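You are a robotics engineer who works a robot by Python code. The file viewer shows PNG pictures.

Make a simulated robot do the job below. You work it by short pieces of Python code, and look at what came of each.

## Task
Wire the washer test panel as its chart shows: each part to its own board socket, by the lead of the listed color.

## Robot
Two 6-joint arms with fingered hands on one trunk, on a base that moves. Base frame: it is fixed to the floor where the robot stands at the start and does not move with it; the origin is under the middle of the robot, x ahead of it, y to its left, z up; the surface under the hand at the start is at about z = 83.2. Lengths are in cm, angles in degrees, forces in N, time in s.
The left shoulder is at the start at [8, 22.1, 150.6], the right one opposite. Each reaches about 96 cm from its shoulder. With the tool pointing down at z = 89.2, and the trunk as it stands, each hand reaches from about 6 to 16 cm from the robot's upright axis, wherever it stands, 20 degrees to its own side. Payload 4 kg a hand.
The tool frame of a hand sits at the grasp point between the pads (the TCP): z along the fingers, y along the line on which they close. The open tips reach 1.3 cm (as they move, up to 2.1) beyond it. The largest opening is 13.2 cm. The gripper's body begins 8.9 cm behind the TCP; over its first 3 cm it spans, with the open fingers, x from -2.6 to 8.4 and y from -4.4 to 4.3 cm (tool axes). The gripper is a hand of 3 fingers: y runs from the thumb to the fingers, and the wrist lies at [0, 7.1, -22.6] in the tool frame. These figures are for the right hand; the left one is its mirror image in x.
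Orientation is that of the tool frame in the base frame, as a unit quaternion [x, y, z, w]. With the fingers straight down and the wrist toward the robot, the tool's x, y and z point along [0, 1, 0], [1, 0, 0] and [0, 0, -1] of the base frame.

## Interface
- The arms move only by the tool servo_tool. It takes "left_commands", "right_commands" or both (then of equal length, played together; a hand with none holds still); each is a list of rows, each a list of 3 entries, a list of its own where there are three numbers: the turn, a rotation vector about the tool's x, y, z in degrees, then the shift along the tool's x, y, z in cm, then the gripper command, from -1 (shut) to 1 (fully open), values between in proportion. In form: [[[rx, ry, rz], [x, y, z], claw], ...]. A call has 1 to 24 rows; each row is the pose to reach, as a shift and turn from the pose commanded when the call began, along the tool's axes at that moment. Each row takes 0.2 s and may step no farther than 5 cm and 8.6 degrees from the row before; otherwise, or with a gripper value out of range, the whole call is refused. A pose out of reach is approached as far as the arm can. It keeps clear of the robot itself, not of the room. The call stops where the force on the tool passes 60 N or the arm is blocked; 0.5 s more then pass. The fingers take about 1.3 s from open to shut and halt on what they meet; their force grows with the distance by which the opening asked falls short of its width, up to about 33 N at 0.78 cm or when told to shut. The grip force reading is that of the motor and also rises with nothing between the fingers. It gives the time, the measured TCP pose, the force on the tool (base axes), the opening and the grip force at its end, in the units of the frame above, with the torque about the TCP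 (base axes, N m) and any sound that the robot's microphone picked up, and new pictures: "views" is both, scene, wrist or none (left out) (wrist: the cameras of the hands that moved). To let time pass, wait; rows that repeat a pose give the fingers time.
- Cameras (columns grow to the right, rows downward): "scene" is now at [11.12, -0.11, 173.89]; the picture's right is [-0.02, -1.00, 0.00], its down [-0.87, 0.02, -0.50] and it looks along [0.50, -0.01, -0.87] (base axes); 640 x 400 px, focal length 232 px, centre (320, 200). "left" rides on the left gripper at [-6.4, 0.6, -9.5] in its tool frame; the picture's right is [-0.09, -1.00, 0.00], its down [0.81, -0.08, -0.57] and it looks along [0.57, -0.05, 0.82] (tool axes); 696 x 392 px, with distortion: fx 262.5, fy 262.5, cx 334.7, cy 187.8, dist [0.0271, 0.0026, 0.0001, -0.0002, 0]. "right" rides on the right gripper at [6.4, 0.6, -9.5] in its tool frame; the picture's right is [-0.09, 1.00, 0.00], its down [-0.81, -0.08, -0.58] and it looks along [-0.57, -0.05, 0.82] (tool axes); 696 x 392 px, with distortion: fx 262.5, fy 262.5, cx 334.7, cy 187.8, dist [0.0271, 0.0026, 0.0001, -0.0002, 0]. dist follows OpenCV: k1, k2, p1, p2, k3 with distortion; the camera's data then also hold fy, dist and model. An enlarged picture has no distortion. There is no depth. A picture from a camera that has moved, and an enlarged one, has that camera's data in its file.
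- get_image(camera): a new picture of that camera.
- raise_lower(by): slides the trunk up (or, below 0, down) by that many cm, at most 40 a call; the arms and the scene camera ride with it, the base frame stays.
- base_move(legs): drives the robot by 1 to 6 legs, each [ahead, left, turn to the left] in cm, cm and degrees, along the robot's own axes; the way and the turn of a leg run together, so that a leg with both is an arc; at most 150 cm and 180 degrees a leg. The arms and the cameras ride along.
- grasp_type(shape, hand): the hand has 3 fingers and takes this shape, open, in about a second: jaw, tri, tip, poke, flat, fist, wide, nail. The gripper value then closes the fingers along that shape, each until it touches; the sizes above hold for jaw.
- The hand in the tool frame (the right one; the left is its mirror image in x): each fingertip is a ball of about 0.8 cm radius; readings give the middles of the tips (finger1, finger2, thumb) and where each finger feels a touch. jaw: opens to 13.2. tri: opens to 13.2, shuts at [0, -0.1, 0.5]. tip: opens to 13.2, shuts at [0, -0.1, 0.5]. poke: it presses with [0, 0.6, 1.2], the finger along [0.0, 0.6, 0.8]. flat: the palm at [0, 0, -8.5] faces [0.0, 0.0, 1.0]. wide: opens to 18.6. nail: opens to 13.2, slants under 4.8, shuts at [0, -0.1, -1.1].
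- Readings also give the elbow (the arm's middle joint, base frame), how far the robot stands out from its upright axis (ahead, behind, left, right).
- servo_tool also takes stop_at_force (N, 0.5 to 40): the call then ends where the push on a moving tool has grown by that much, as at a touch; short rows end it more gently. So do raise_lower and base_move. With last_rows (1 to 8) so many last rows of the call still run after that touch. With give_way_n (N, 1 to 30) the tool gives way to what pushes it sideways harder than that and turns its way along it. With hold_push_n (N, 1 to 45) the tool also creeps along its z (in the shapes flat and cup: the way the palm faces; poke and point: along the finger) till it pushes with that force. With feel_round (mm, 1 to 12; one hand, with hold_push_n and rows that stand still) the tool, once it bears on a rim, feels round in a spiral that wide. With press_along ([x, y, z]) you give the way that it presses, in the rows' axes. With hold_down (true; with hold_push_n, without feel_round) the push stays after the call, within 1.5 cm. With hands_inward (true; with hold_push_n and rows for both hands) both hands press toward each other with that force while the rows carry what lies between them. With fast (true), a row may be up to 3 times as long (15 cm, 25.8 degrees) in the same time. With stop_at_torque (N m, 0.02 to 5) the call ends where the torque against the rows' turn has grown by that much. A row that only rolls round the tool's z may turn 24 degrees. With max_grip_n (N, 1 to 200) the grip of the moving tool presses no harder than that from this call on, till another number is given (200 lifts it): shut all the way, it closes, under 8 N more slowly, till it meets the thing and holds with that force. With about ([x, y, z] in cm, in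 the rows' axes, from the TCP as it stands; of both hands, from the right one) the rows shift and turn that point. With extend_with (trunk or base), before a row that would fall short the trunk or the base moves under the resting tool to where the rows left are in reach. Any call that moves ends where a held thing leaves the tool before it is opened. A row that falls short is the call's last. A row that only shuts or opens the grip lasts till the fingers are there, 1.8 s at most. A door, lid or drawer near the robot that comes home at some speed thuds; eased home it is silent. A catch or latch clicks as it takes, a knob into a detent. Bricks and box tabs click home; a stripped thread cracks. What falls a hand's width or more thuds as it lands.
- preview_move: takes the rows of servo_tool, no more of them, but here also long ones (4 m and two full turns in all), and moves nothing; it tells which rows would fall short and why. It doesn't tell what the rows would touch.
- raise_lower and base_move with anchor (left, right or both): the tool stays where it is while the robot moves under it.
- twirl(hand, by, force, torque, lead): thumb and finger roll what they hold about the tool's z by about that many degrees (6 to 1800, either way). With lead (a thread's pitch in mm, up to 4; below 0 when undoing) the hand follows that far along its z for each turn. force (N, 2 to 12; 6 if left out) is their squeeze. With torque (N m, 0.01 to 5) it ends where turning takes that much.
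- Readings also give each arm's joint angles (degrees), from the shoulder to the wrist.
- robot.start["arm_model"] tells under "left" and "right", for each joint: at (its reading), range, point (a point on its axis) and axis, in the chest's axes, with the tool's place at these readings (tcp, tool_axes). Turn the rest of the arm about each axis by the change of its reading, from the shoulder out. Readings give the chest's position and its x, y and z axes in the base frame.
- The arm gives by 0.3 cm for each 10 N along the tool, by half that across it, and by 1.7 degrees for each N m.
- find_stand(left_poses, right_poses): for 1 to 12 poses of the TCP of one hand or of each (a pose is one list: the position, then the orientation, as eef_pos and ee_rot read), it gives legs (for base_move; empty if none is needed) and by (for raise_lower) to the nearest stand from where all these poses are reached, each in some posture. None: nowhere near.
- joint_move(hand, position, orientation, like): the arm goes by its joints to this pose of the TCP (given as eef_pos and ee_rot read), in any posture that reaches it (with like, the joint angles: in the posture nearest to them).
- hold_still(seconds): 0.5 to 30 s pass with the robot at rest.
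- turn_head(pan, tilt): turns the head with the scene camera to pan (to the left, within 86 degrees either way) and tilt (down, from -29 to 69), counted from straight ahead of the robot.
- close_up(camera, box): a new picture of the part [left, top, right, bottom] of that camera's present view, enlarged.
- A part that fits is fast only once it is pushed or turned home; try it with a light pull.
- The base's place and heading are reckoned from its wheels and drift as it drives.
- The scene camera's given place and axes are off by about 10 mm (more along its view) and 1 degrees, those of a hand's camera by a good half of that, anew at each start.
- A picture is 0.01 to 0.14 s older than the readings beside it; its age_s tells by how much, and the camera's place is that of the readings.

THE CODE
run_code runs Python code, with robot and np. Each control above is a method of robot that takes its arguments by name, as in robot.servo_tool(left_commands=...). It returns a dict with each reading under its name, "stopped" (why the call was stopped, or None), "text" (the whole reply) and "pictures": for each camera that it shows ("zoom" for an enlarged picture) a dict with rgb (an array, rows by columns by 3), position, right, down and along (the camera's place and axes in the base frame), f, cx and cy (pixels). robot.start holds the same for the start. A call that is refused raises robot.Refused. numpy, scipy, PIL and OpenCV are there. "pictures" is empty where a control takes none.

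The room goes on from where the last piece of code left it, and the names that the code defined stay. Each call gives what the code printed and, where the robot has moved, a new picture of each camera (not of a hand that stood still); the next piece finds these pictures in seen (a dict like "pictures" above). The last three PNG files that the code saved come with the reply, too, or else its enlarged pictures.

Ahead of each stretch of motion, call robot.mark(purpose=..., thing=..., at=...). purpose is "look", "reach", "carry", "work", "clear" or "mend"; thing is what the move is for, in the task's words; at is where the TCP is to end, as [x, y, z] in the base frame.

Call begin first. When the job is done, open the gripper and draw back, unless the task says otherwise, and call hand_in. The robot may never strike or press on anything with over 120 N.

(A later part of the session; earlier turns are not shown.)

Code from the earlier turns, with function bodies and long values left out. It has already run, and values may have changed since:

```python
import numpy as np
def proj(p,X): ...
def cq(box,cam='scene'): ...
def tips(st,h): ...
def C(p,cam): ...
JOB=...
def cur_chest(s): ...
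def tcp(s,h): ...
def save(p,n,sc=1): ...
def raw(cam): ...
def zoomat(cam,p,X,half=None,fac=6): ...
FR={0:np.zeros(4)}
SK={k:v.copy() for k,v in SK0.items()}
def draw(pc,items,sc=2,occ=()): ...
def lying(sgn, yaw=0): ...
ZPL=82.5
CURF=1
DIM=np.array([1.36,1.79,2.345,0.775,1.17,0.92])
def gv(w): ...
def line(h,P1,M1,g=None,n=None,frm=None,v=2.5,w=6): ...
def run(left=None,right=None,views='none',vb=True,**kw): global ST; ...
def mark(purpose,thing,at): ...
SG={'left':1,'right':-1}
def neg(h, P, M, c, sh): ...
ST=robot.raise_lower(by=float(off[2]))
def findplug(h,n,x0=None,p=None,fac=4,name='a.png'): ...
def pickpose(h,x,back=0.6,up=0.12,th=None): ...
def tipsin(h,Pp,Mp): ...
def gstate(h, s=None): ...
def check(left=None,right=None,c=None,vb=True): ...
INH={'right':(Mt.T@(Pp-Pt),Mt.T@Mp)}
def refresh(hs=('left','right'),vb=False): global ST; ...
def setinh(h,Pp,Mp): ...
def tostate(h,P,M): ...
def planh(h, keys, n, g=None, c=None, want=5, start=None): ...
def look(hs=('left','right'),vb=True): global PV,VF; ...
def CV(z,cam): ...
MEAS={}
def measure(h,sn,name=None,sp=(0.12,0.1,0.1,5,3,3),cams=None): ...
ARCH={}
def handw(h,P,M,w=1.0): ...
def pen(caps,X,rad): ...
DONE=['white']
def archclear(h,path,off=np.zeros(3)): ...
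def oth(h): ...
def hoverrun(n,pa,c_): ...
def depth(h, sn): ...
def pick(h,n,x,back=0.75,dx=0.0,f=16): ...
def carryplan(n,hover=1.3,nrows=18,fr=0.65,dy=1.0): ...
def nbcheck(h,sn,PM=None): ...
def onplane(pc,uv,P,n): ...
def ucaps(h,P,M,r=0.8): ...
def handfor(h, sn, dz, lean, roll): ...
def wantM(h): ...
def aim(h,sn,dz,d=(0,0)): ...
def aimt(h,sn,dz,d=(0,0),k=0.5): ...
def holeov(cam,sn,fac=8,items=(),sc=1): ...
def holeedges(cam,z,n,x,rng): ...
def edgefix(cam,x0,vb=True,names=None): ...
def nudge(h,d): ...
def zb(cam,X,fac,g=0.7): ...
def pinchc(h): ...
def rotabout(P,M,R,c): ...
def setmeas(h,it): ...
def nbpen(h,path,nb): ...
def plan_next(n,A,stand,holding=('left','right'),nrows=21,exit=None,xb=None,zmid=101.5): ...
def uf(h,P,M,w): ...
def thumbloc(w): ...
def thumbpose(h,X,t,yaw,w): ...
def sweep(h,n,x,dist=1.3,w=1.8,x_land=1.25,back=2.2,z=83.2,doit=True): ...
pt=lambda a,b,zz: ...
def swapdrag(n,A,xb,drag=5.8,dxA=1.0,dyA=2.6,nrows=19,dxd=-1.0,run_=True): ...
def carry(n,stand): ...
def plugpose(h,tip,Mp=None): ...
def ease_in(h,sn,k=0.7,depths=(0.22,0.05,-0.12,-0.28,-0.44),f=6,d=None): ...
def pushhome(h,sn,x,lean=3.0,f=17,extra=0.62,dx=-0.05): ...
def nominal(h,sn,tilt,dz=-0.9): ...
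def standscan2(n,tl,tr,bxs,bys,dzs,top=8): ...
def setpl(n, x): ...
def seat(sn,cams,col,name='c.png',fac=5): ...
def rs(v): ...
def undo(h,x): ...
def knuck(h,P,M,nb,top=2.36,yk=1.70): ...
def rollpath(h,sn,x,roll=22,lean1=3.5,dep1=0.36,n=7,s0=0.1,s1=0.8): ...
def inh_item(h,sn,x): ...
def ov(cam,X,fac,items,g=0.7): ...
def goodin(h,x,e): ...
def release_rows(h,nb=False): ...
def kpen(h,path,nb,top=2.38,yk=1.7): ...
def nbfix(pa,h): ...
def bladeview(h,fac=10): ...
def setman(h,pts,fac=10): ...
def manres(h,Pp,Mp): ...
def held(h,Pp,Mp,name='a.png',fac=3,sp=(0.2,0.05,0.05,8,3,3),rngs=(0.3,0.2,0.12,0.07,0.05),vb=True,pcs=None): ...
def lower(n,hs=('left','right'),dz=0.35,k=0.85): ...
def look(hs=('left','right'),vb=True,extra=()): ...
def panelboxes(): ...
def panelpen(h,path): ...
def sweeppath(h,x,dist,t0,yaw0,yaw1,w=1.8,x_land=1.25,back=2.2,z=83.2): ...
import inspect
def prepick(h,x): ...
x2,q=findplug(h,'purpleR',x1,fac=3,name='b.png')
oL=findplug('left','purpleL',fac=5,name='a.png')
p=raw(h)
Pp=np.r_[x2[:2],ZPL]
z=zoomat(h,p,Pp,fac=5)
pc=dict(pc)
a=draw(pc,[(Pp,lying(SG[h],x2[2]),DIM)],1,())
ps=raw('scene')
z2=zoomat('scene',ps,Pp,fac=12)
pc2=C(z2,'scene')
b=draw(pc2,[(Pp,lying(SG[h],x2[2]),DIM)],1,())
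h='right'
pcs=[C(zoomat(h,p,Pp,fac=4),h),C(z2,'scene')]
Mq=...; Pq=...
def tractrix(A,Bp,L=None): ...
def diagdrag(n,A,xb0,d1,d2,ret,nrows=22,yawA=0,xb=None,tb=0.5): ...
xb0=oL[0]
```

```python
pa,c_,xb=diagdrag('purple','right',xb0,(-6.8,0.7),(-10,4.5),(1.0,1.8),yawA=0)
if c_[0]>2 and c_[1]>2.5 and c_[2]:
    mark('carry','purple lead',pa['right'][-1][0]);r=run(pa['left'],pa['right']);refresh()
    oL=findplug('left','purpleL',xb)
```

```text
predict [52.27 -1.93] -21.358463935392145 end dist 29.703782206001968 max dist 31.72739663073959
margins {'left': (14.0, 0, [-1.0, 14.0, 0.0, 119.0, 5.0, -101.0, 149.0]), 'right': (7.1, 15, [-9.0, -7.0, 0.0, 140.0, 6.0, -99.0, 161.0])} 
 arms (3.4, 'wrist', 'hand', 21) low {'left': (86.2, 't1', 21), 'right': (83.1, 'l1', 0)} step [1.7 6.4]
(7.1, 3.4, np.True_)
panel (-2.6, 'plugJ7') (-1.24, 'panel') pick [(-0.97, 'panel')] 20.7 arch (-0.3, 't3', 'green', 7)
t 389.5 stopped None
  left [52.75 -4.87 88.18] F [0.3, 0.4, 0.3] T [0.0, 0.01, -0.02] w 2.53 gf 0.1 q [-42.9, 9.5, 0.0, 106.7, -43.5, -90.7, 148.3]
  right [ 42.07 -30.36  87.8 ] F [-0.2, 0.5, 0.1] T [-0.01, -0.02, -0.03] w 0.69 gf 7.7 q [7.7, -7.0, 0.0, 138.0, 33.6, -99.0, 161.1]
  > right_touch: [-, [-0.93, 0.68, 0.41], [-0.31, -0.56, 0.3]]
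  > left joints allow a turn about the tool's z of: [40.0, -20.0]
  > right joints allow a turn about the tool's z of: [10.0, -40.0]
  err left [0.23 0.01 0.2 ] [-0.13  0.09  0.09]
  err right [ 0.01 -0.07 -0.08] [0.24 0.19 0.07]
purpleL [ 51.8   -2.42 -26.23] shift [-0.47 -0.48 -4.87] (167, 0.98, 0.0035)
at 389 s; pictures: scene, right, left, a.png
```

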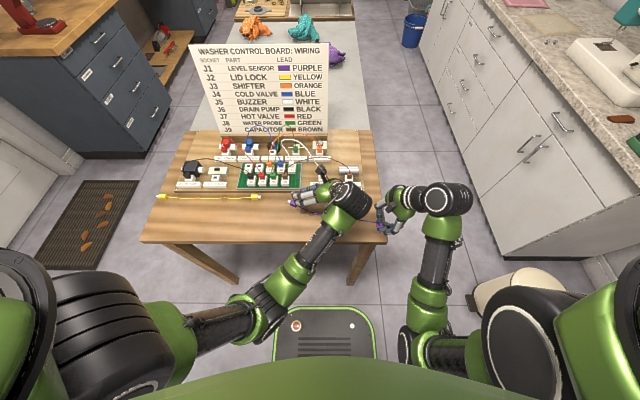

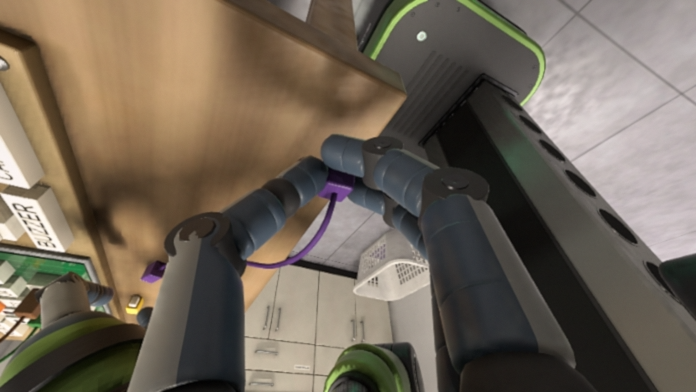

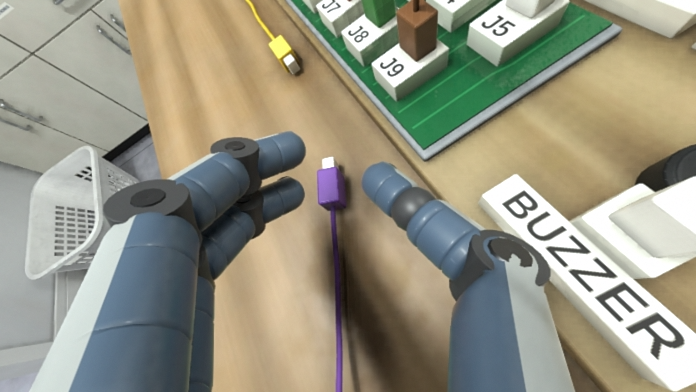

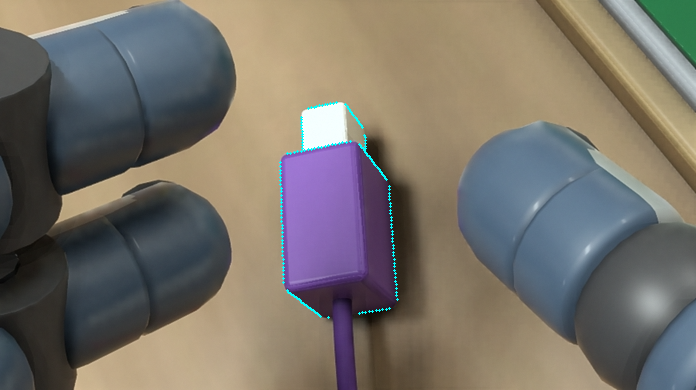

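```python
xl=oL[0];print(panelpen('left',[(*pickpose('left',xl,0.78,0.24),gv(1.8))]));print(check(left=[(*pickpose('left',xl,0.78,0.24),gv(1.8))]))
ok=pick('left','purple',xl,back=0.8);print(ok)
```

```text
[(-1.94, 'panel')]
margins {'left': (24.0, 0, [-42.0, 3.0, 0.0, 107.0, -41.0, -82.0, 148.0]), 'right': (9.8, 0, [7.0, -6.0, 0.0, 137.0, 33.0, -99.0, 162.0])} 
 arms (6.9, 'wrist', 'palm', 0) low {'left': (82.3, 't1', 0), 'right': (86.1, 'u1', 0)} step [4.5 4.9]
(9.8, 6.9, np.True_)
t 392.1 stopped None
  left [51.71 -3.29 84.07] F [1.1, -0.1, -0.8] T [0.02, -0.02, 0.02] w 1.83 gf 0.0 q [-42.3, 3.1, 0.0, 107.5, -41.5, -83.5, 148.4]
  > right_touch: [-, [-0.88, 0.65, 0.36], [-0.23, -0.57, 0.26]]
  > left joints allow a turn about the tool's z of: [60.0, -20.0]
  err left [0.03 0.01 0.04] [0.29 0.39 0.31]
purpleL [ 51.79  -2.22 -26.55] shift [-0.01  0.2  -0.32] (130, 0.77, 0.007)
[[-0.76 -2.46  0.35]
 [-1.79 -0.56 -0.82]
 [ 1.92 -0.15 -0.89]]
corr [ 0.02  0.13 -0.17]
t 393.9 stopped None
  left [51.87 -3.19 83.84] F [-0.2, -1.0, 2.2] T [0.01, 0.0, 0.04] w 0.82 gf 14.3 q [-42.1, 2.3, 0.0, 108.2, -41.0, -82.2, 147.9]
  > left_touch: [[-0.72, 0.15, 1.2], [0.84, 0.72, 0.5], [0.26, -0.6, 0.22]]
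  > right_touch: [-, [-0.84, 0.61, 0.44], [-0.31, -0.6, 0.3]]
  > left joints allow a turn about the tool's z of: [60.0, -20.0]
  err left [ 0.23 -0.09 -0.07] [-0.18 -0.14 -0.49]
held left [ 0.02  0.02 -0.05 -3.8   1.36 -0.61] (32, 0.94, 0.0027) man 
[[ 0.61 -1.8   0.15]
 [-1.26 -0.04 -0.74]
 [ 1.41 -0.27 -0.58]]
True
at 394 s; pictures: scene, left, b.png, c.png
```

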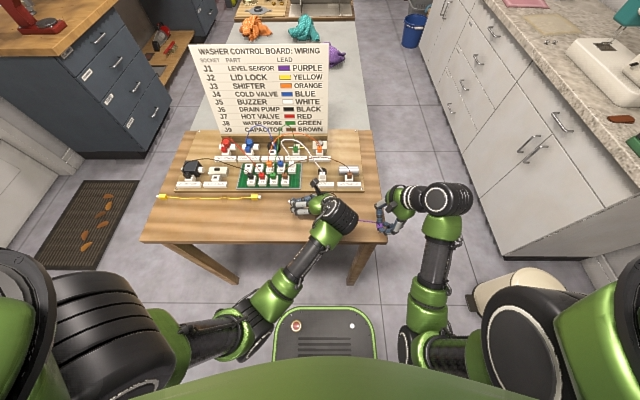

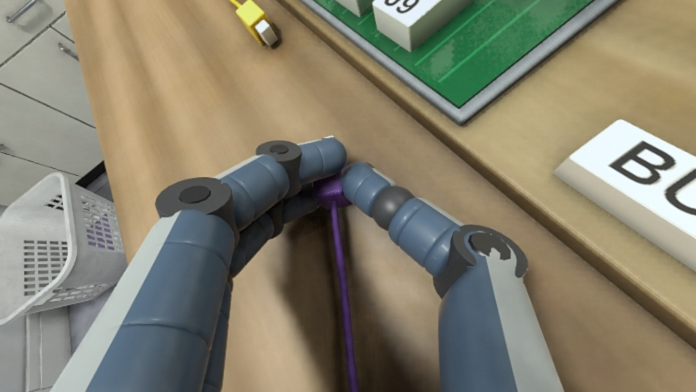

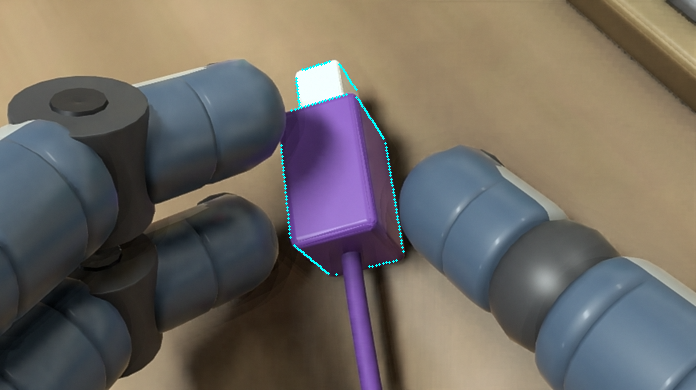

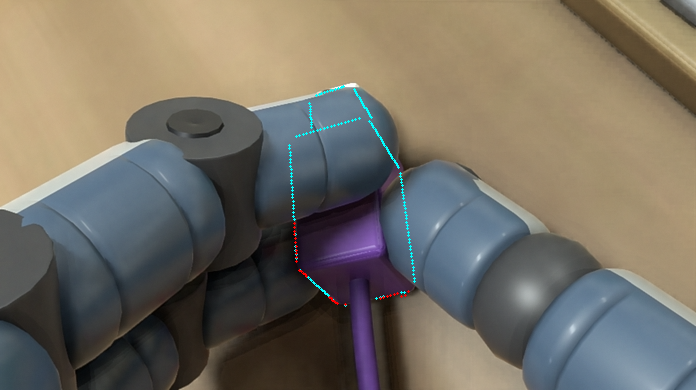

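```python
standscan2('purple',(-30,-26,-22),(-32,-28,-24),(8,10,12,14),(8,11,14),(-4,-2,0))
for h,sn in zip(SG,JOB['purple'][:2]):
    P,M=plugpose(h,SK[sn]+[0,0,-0.5]);print(h,sn,tostate(h,P,M))
    for n in DONE:
        f=FR[CURF];p_=pen(handw(h,P,M,1.0),ARCH[n]+[f[0],f[1],0],0.15)
        if p_[0]>-1: print('  ',n,round(float(p_[0]),1),p_[1])
save(cq([180,120,400,230]),'c.png',1.5)
```

```text
[18.9 14.   8.   0.  20.6 18.9]
[17.3 12.  11.   0.  17.3 17.6]
[17.3 12.   8.  -2.  18.5 17.3]
[17.  12.   8.   0.  21.3 17. ]
[16.6 10.   8.  -2.  19.3 16.6]
[16.4 14.  11.   0.  16.4 21.9]
[16.  10.   8.  -4.  16.7 16. ]
[15.8  8.   8.  -4.  17.6 15.8]
left J1 [ 66.48  14.98  87.77 -25.19  -0.23   1.1 ]
   blue -0.1 t3
   red 1.4 palm
right LEVEL [ 73.31   6.84  87.84 -29.21   0.04   1.27]
   green 1.1 palm
   orange -0.6 palm
at 394 s; pictures: c.png
```

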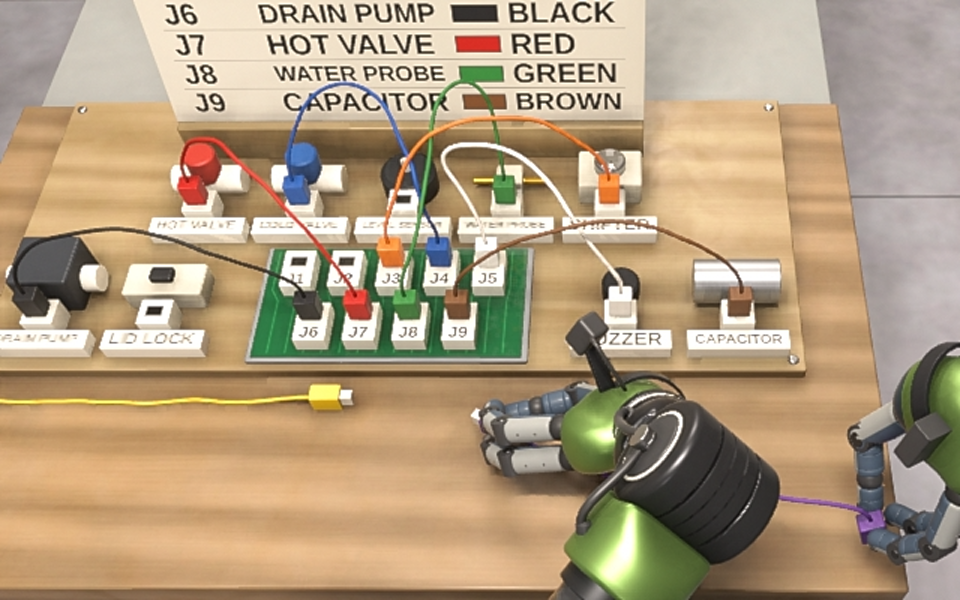

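```python
out=carry('purple',(12,9,-1))
if out:
    pa,c_=out
    for h in SG: print(h,[archclear(h,pa[h][i:i+1]) for i in range(0,18,2)])
```

```text
t 399.9 stopped None
  left [ 62.29  18.84 105.79] F [0.8, -0.1, -0.8] T [0.01, 0.0, 0.0] w 0.74 gf 7.8 q [-42.1, 2.3, 0.0, 108.6, -40.9, -82.6, 147.6]
  right [ 52.59  -8.43 109.52] F [-0.4, 0.5, 1.7] T [0.0, 0.0, -0.01] w 0.69 gf 7.2 q [7.8, -6.6, 0.0, 138.3, 33.7, -99.6, 161.5]
  > left_touch: [-, [0.98, 0.73, 0.4], [0.28, -0.63, 0.31]]
  > right_touch: [-, [-0.86, 0.61, 0.39], [-0.35, -0.62, 0.29]]
stand [12.16  8.9  -1.34] 0.5614806648208488
frame [-0.3  -0.14  0.09  0.  ] 2
held left [ 0.11  0.02 -0.03 -1.21  0.47 -0.89] (29, 0.79, 0.0116) man 
held right [-0.02  0.01  0.02  2.3  -1.5  -0.79] (32, 0.91, 0.0069) man 
left [ 62.11  19.05 105.09  57.77 -27.05  -0.24] [ 66.27  15.12  89.55 -23.99  -1.04   1.63] (102, 0.65, (-0.6, 't1', 'red', 12)) end (0.0, 't3', 'blue', 0)
right [ 52.27  -7.79 109.45 -12.11   5.87   0.25] [ 73.22   6.97  89.67 -26.92  -0.66  -0.28] (102, 0.92, (-0.6, 'u2', 'green', 12)) end (0.2, 'palm', 'green', 0)
margins {'left': (9.3, 12, [-11.0, 8.0, 0.0, 103.0, 18.0, -77.0, 163.0]), 'right': (5.7, 7, [-4.0, 11.0, 0.0, 106.0, 32.0, -81.0, 166.0])} 
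 arms (7.0, 't2', 'l1', 17) low {'left': (87.7, 'u1', 17), 'right': (87.8, 'u1', 17)} step [2.5 5.7]
(5.7, 7.0, np.True_)
left [(-7.7, 't2', 'red', 0), (-7.3, 't1', 'red', 0), (-6.7, 't1', 'red', 0), (-5.9, 't1', 'red', 0), (-5.0, 't1', 'red', 0), (-3.9, 't1', 'red', 0), (-0.6, 't1', 'red', 0), (-0.9, 't2', 'red', 0), (0.0, 't3', 'blue', 0)]
right [(-9.0, '', 'white', 0), (-9.0, '', 'white', 0), (-6.6, 'u1', 'white', 0), (-5.4, 'u1', 'white', 0), (-2.9, 'u1', 'green', 0), (-2.4, 'u2', 'green', 0), (-0.6, 'u2', 'green', 0), (0.5, 'u3', 'green', 0), (0.1, 'u3', 'green', 0)]
at 400 s; pictures: scene, right, left, 3563_zoom.png, 3567_zoom.png, 3569_zoom.png
```

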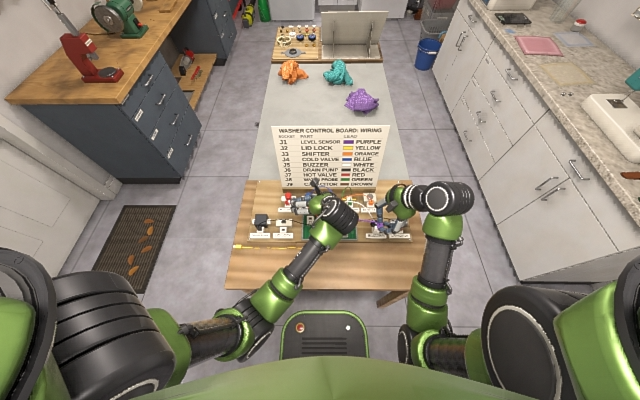

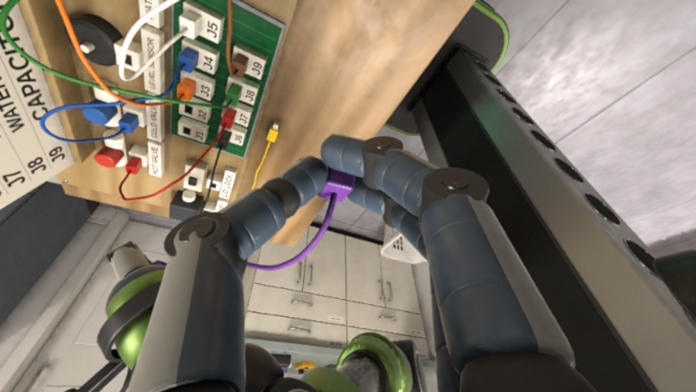

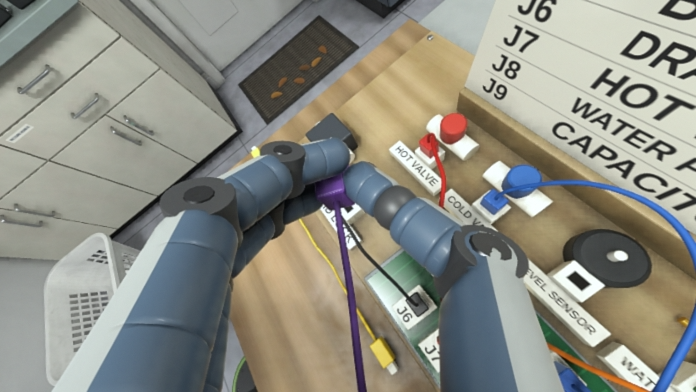

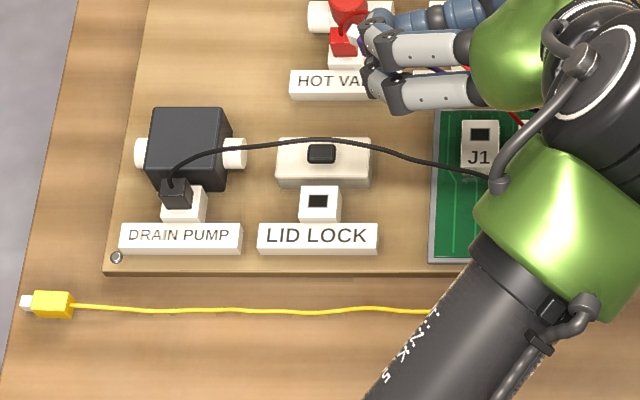

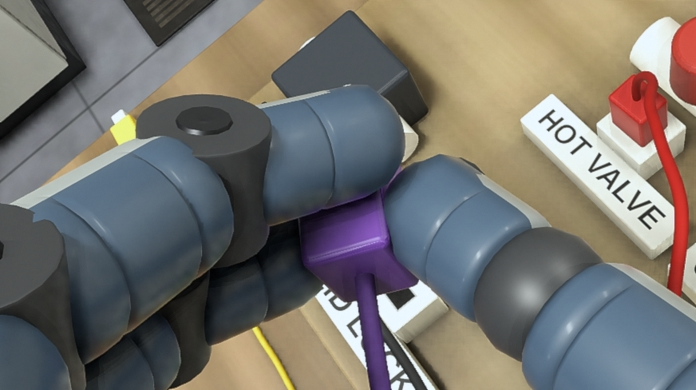

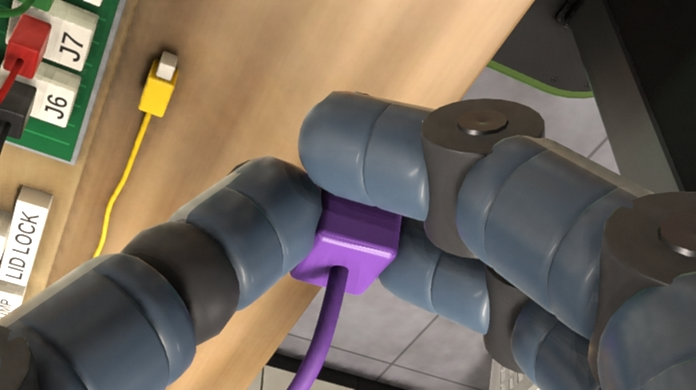

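```python
ok=hoverrun('purple',pa,c_);print(ok)
```

```text
t 405.2 stopped None
  left [66.52 15.69 89.73] F [-1.2, -0.1, -0.2] T [0.0, -0.01, 0.01] w 0.62 gf 6.8 q [-5.0, 5.0, 0.0, 87.2, 39.4, -58.0, 155.9]
  right [73.49  6.41 89.61] F [0.1, 0.2, -0.2] T [-0.02, -0.01, -0.02] w 0.89 gf 7.4 q [-7.4, 14.9, 0.0, 72.9, 42.9, -49.6, 155.3]
  > left_touch: [-, [0.91, 0.64, 0.5], [0.34, -0.58, 0.34]]
  > right_touch: [-, [-0.91, 0.77, 0.37], [-0.26, -0.52, 0.32]]
  > left joints allow a turn about the tool's z of: [110.0, -10.0]
  > right joints allow a turn about the tool's z of: [10.0, -110.0]
  err left [-0.05 -0.09  0.05] [ 0.16 -0.02  0.03]
  err right [-0.    0.11 -0.16] [ 0.1  -0.04 -0.06]
left edgefix [-0.05  0.01 -0.01  0.08  0.08  0.06] {'LEVEL': 22, 'J1': 34, 'J2': 8} med 0.005
right edgefix [-0.04 -0.02 -0.01 -0.04  0.08  0.04] {'LEVEL': 27} med 0.004
held left [-0.11 -0.    0.07  0.97  2.65 -1.98] (176, 0.68, 0.0114) man []
   left J1 tip err [-0.04 -0.07  1.38] rot [ 4.16 -2.78  2.02] pts [33, 53, 90]
held right [-0.    0.09 -0.02  2.85  2.75  2.22] (228, 0.63, 0.0118) man []
   right LEVEL tip err [0.11 0.32 1.4 ] rot [ 0.05 -2.72 -2.25] pts [25, 104, 99]
True
at 405 s; pictures: scene, right, left, a.png, b.png
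```

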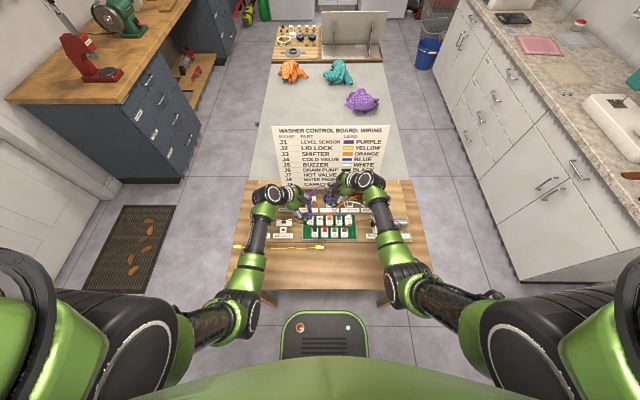

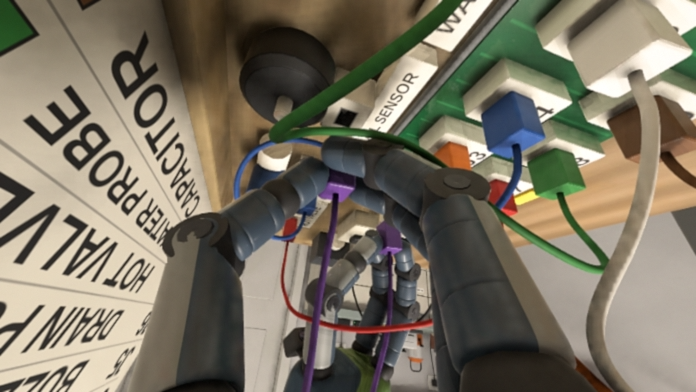

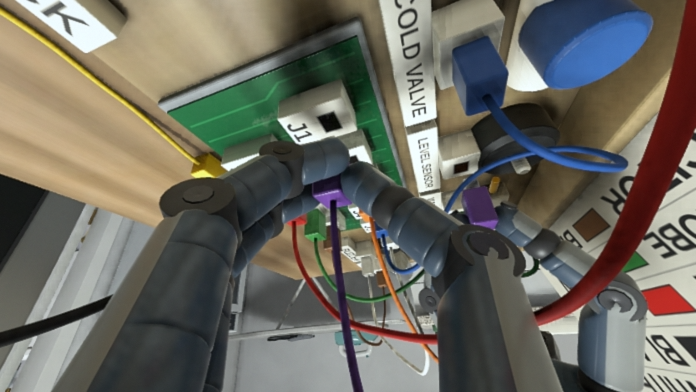

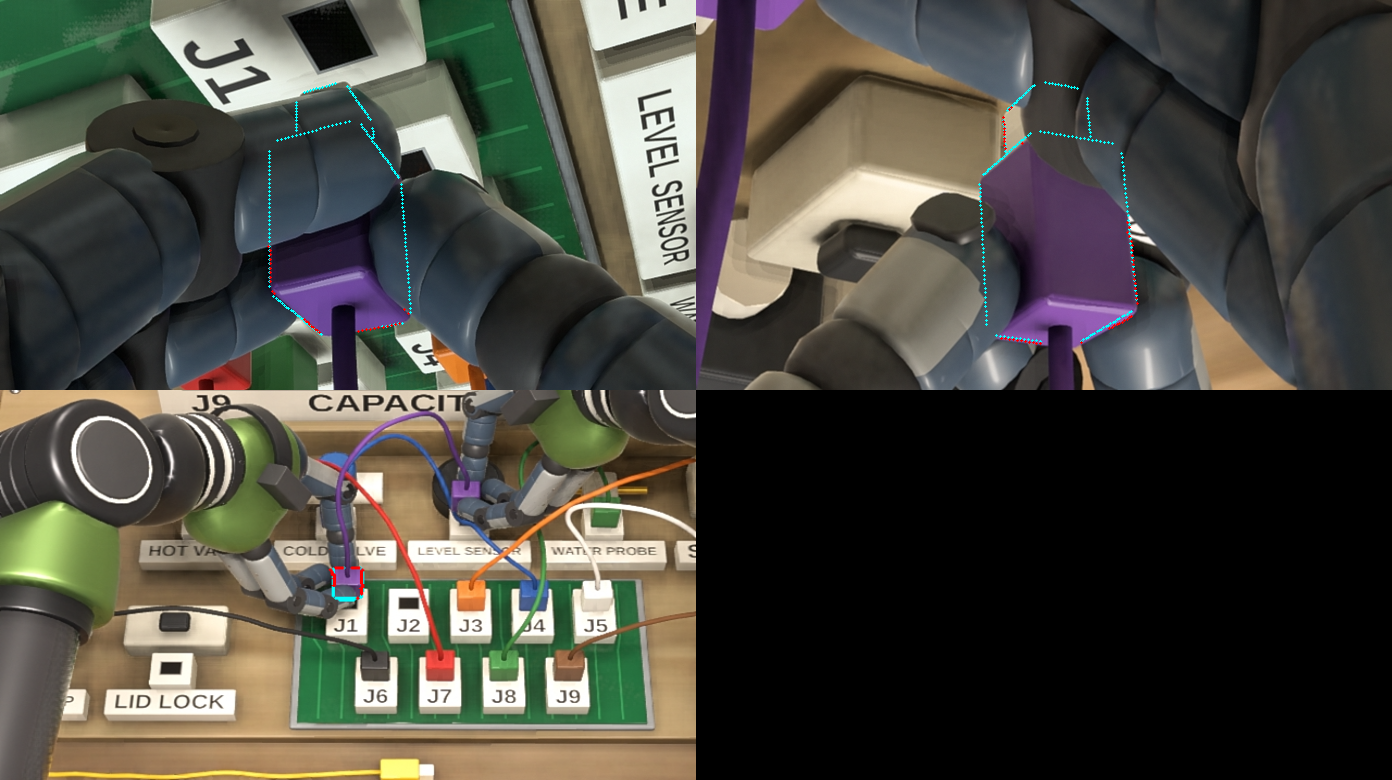

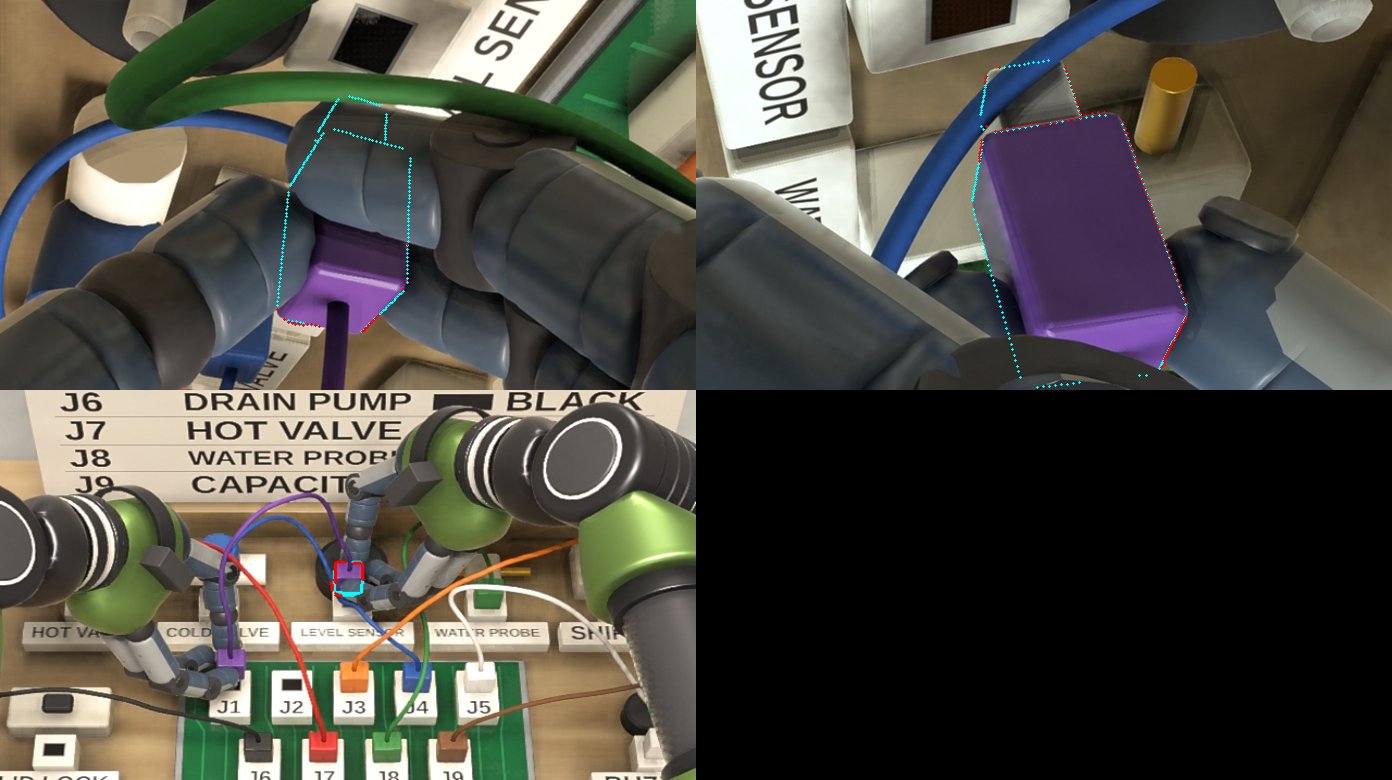

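```python
X=SK['LEVEL']+[0,0,1.5]
a=zb('left',X,2.5);b=zb('right',X,1.6);c=zb('scene',X+[-2,0,0],12)
save(np.concatenate([a,b],0),'a.png',1.3);save(c,'b.png',1.6)
print(SK['LEVEL'],MEAS['right'][0],tips(ST,'right'))
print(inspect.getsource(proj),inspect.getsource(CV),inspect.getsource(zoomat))
```

```text
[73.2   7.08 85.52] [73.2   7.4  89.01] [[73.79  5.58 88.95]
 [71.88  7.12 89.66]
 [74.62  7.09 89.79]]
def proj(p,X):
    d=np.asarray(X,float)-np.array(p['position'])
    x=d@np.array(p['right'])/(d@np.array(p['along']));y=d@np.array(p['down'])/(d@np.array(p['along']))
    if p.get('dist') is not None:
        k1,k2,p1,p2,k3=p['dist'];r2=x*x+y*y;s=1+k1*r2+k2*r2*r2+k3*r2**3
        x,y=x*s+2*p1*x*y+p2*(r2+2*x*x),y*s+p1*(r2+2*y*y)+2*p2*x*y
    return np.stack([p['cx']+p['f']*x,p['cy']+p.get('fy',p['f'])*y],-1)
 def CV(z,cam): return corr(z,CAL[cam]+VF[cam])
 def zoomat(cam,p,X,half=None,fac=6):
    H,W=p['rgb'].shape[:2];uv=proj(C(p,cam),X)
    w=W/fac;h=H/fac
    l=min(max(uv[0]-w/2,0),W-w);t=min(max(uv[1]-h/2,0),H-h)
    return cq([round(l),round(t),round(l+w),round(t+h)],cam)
at 405 s; pictures: a.png, b.png
```

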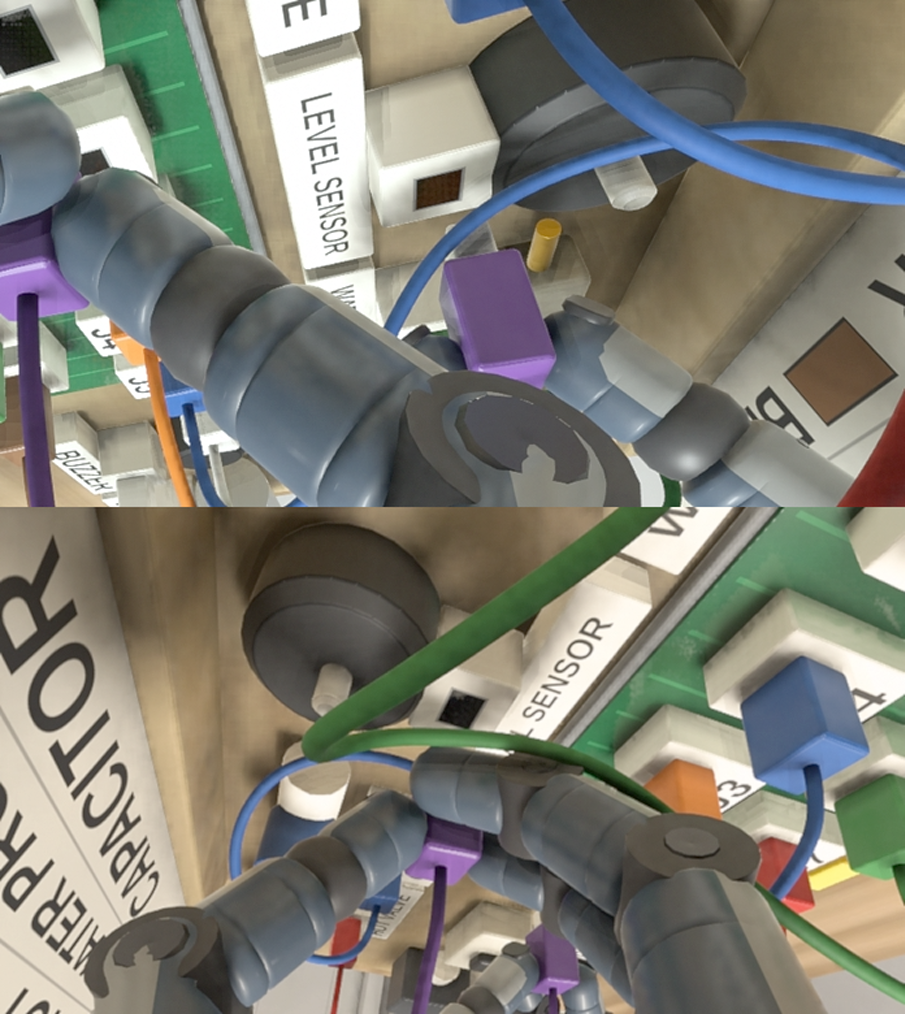

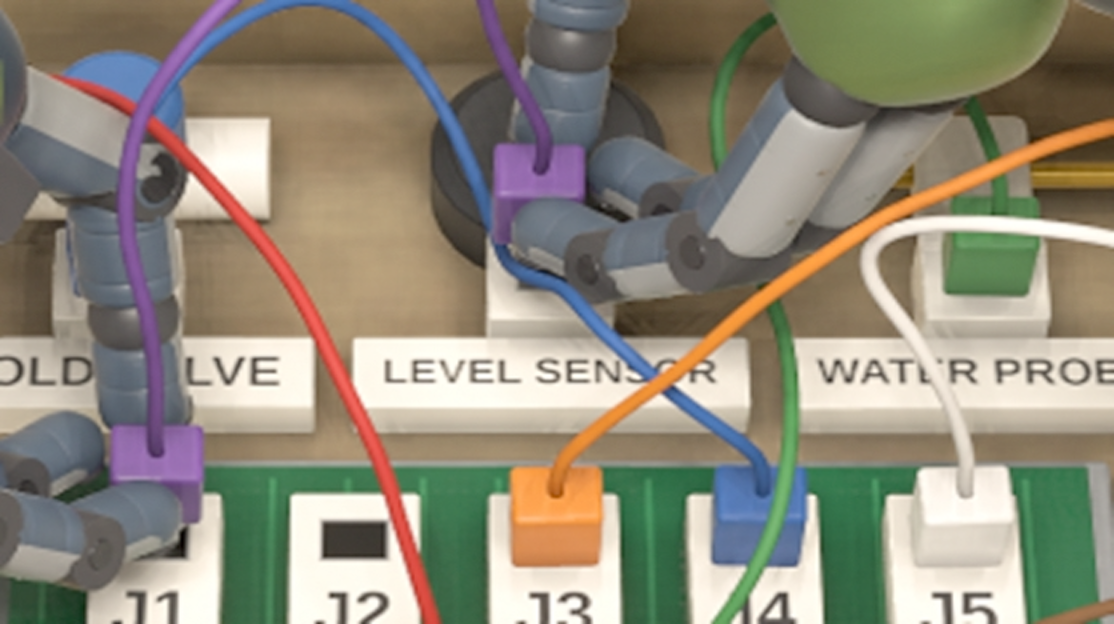

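```python
zl=CV(zoomat('left',PV['left'],X,fac=2.5),'left');zs=CV(zoomat('scene',PV['scene'],X+[-2,0,0],fac=12),'scene')
print(zl['rgb'].shape,zs['rgb'].shape)
def ray(p,uv):
    d=np.array(p['along'])+np.array(p['right'])*(uv[0]-p['cx'])/p['f']+np.array(p['down'])*(uv[1]-p['cy'])/p.get('fy',p['f']);return np.array(p['position']),d/np.linalg.norm(d)
L=np.array([[392,330],[410,298],[430,266],[455,238],[485,212],[530,186],[590,160],[660,143],[740,130],[820,133],[900,155]])/1.3*[1,zl['rgb'].shape[0]/390]
S=np.array([[762,470],[735,440],[680,398],[620,345],[562,287],[522,272],[500,248],[480,195],[455,130],[420,70],[370,20],[310,0]])*[zs['rgb'].shape[1]/1114,zs['rgb'].shape[0]/624]
Sd=np.concatenate([np.linspace(a,b,30) for a,b in zip(S[:-1],S[1:])])
for uv in L:
    o1,d1=ray(zl,uv);best=None
    for s in Sd:
        o2,d2=ray(zs,s);t=np.linalg.lstsq(np.c_[d1,-d2],o2-o1,rcond=None)[0];e=np.linalg.norm(o1+d1*t[0]-o2-d2*t[1])
        if best is None or e<best[0]: best=(e,o1+d1*t[0])
    print(round(best[0],2),best[1],best[1]-SK['LEVEL'])
```

```text
(390, 696, 3) (400, 640, 3)
0.01 [71.36  7.77 88.86] [-1.84  0.69  3.34]
0.01 [71.85  7.9  88.3 ] [-1.35  0.82  2.78]
0.0 [72.38  8.04 87.77] [-0.82  0.96  2.25]
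0.0 [72.97  8.19 87.35] [-0.23  1.11  1.83]
0.02 [73.63  8.31 86.98] [0.43 1.23 1.46]
0.01 [74.5   8.53 86.75] [1.3  1.45 1.23]
0.01 [75.55  8.81 86.65] [2.35 1.73 1.13]
0.01 [76.57  9.2  86.85] [3.37 2.11 1.33]
0.02 [77.51  9.73 87.27] [4.31 2.65 1.74]
0.01 [78.04 10.49 88.08] [4.84 3.41 2.56]
0.0 [78.03 11.65 89.32] [4.83 4.57 3.8 ]
at 405 s; pictures: 3607_zoom.png, 3608_zoom.png
```

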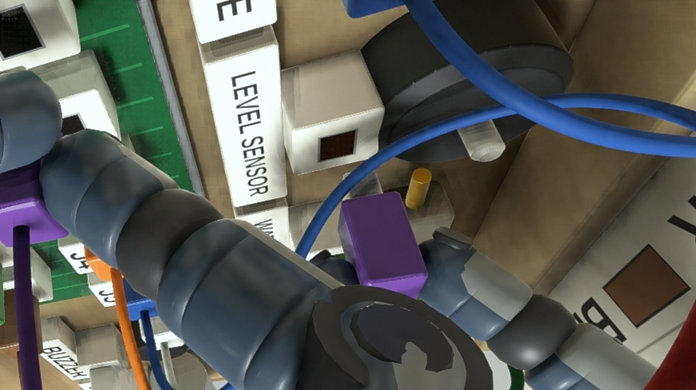

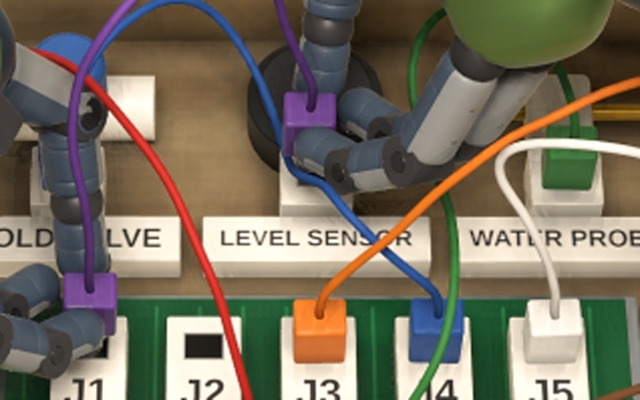

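```python
h='right';P,M=tcp(ST,h);P1=P+[0.1,-1.7,0.35]
path=line(h,P1,M,n=3);c_=check(right=path);print(c_)
mark('mend','purple lead',P1);r=run(right=path,stop_at_force=8)
look();X=SK['LEVEL']+[0,0,2]
a=zb('left',X,2.0);c=zb('scene',X+[-2,0,0],9)
save(np.concatenate([a,c],0),'a.png',1.3)
```

```text
margins {'left': (16.4, 0, [-5.0, 6.0, 0.0, 86.0, 40.0, -58.0, 156.0]), 'right': (17.4, 0, [-7.0, 16.0, 0.0, 72.0, 43.0, -50.0, 155.0])} 
 arms (7.4, 't2', 'l1', 0) low {'left': (87.8, 'u1', 0), 'right': (87.9, 'u1', 0)} step [0.7 0. ]
(16.4, 7.4, True)
t 406.4 stopped None
  right [73.68  4.84 90.15] F [-0.4, -0.3, 0.3] T [-0.05, -0.02, -0.02] w 0.89 gf 7.3 q [-5.3, 14.6, 0.0, 74.0, 43.6, -51.6, 154.0]
  > left_touch: [-, [0.89, 0.68, 0.52], [0.27, -0.53, 0.41]]
  > right_touch: [-, [-0.89, 0.67, 0.4], [-0.34, -0.6, 0.32]]
  > right joints allow a turn about the tool's z of: [10.0, -110.0]
  err right [0.12 0.07 0.02] [ 0.1  -0.05 -0.13]
left edgefix [-0.06  0.02  0.    0.09  0.08  0.06] {'LEVEL': 36, 'J1': 33, 'J2': 8} med 0.006
right edgefix [-0.02 -0.04 -0.01 -0.09  0.04  0.02] {'LEVEL': 15} med 0.001
at 407 s; pictures: scene, right, a.png
```

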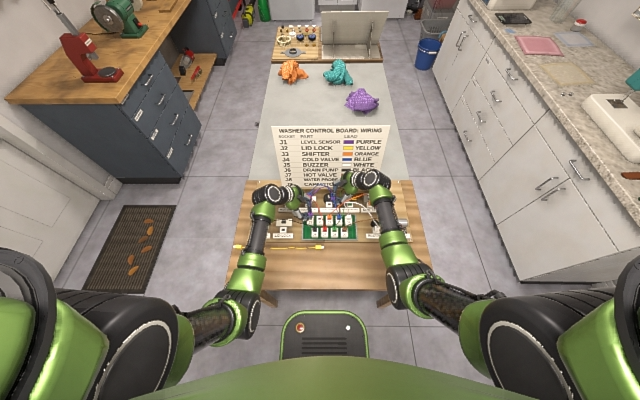

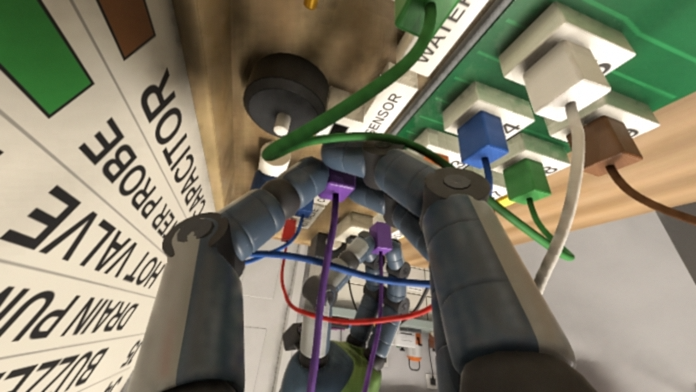

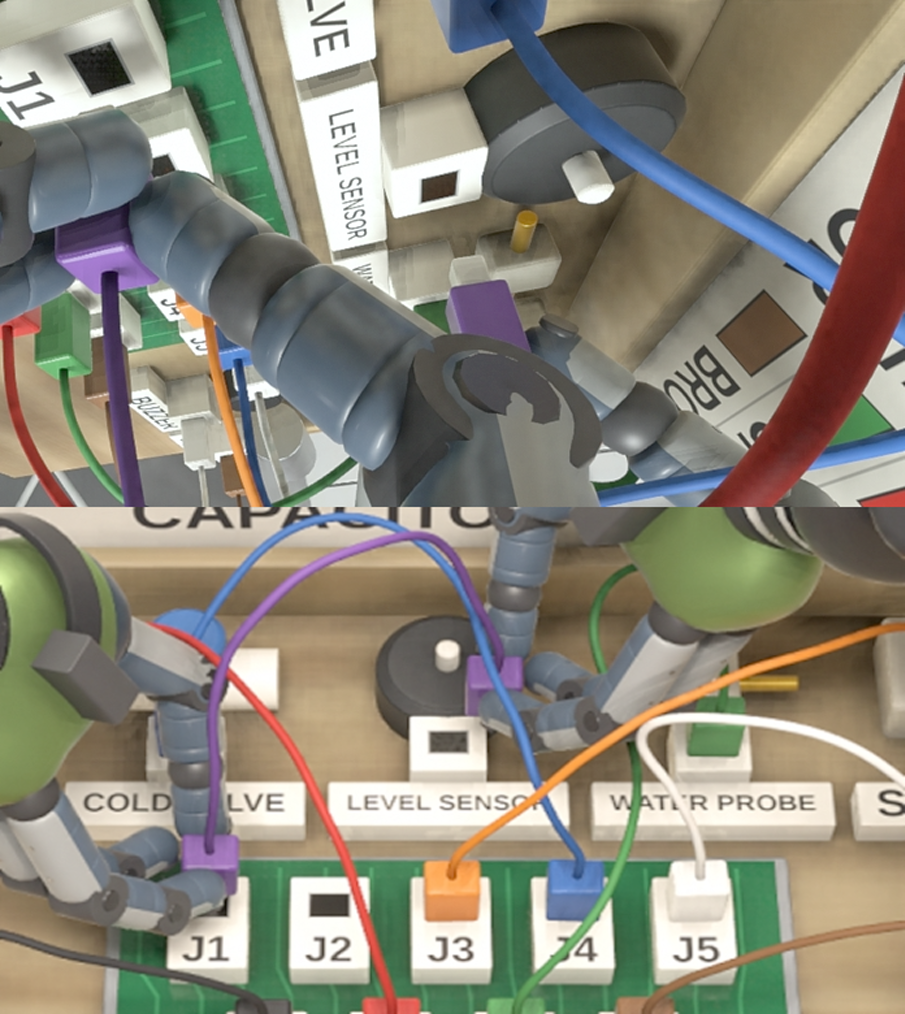

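```python
measure('right','LEVEL',sp=(0.1,0.1,0.1,4,3,3));measure('left','J1',sp=(0.1,0.1,0.1,4,3,3))
```

```text
held right [-0.01 -0.    0.02  1.13  0.24 -0.21] (226, 0.87, 0.0075) man []
   right LEVEL tip err [ 0.22 -1.37  1.83] rot [ 1.1  -3.12 -2.15] pts [35, 97, 94]
held left [-0.01 -0.04 -0.01 -0.55  0.56 -0.12] (235, 0.7, 0.009) man []
   left J1 tip err [-0.03 -0.07  1.42] rot [ 3.6  -3.36  2.11] pts [26, 101, 108]
at 407 s; pictures: b.png, a.png
```

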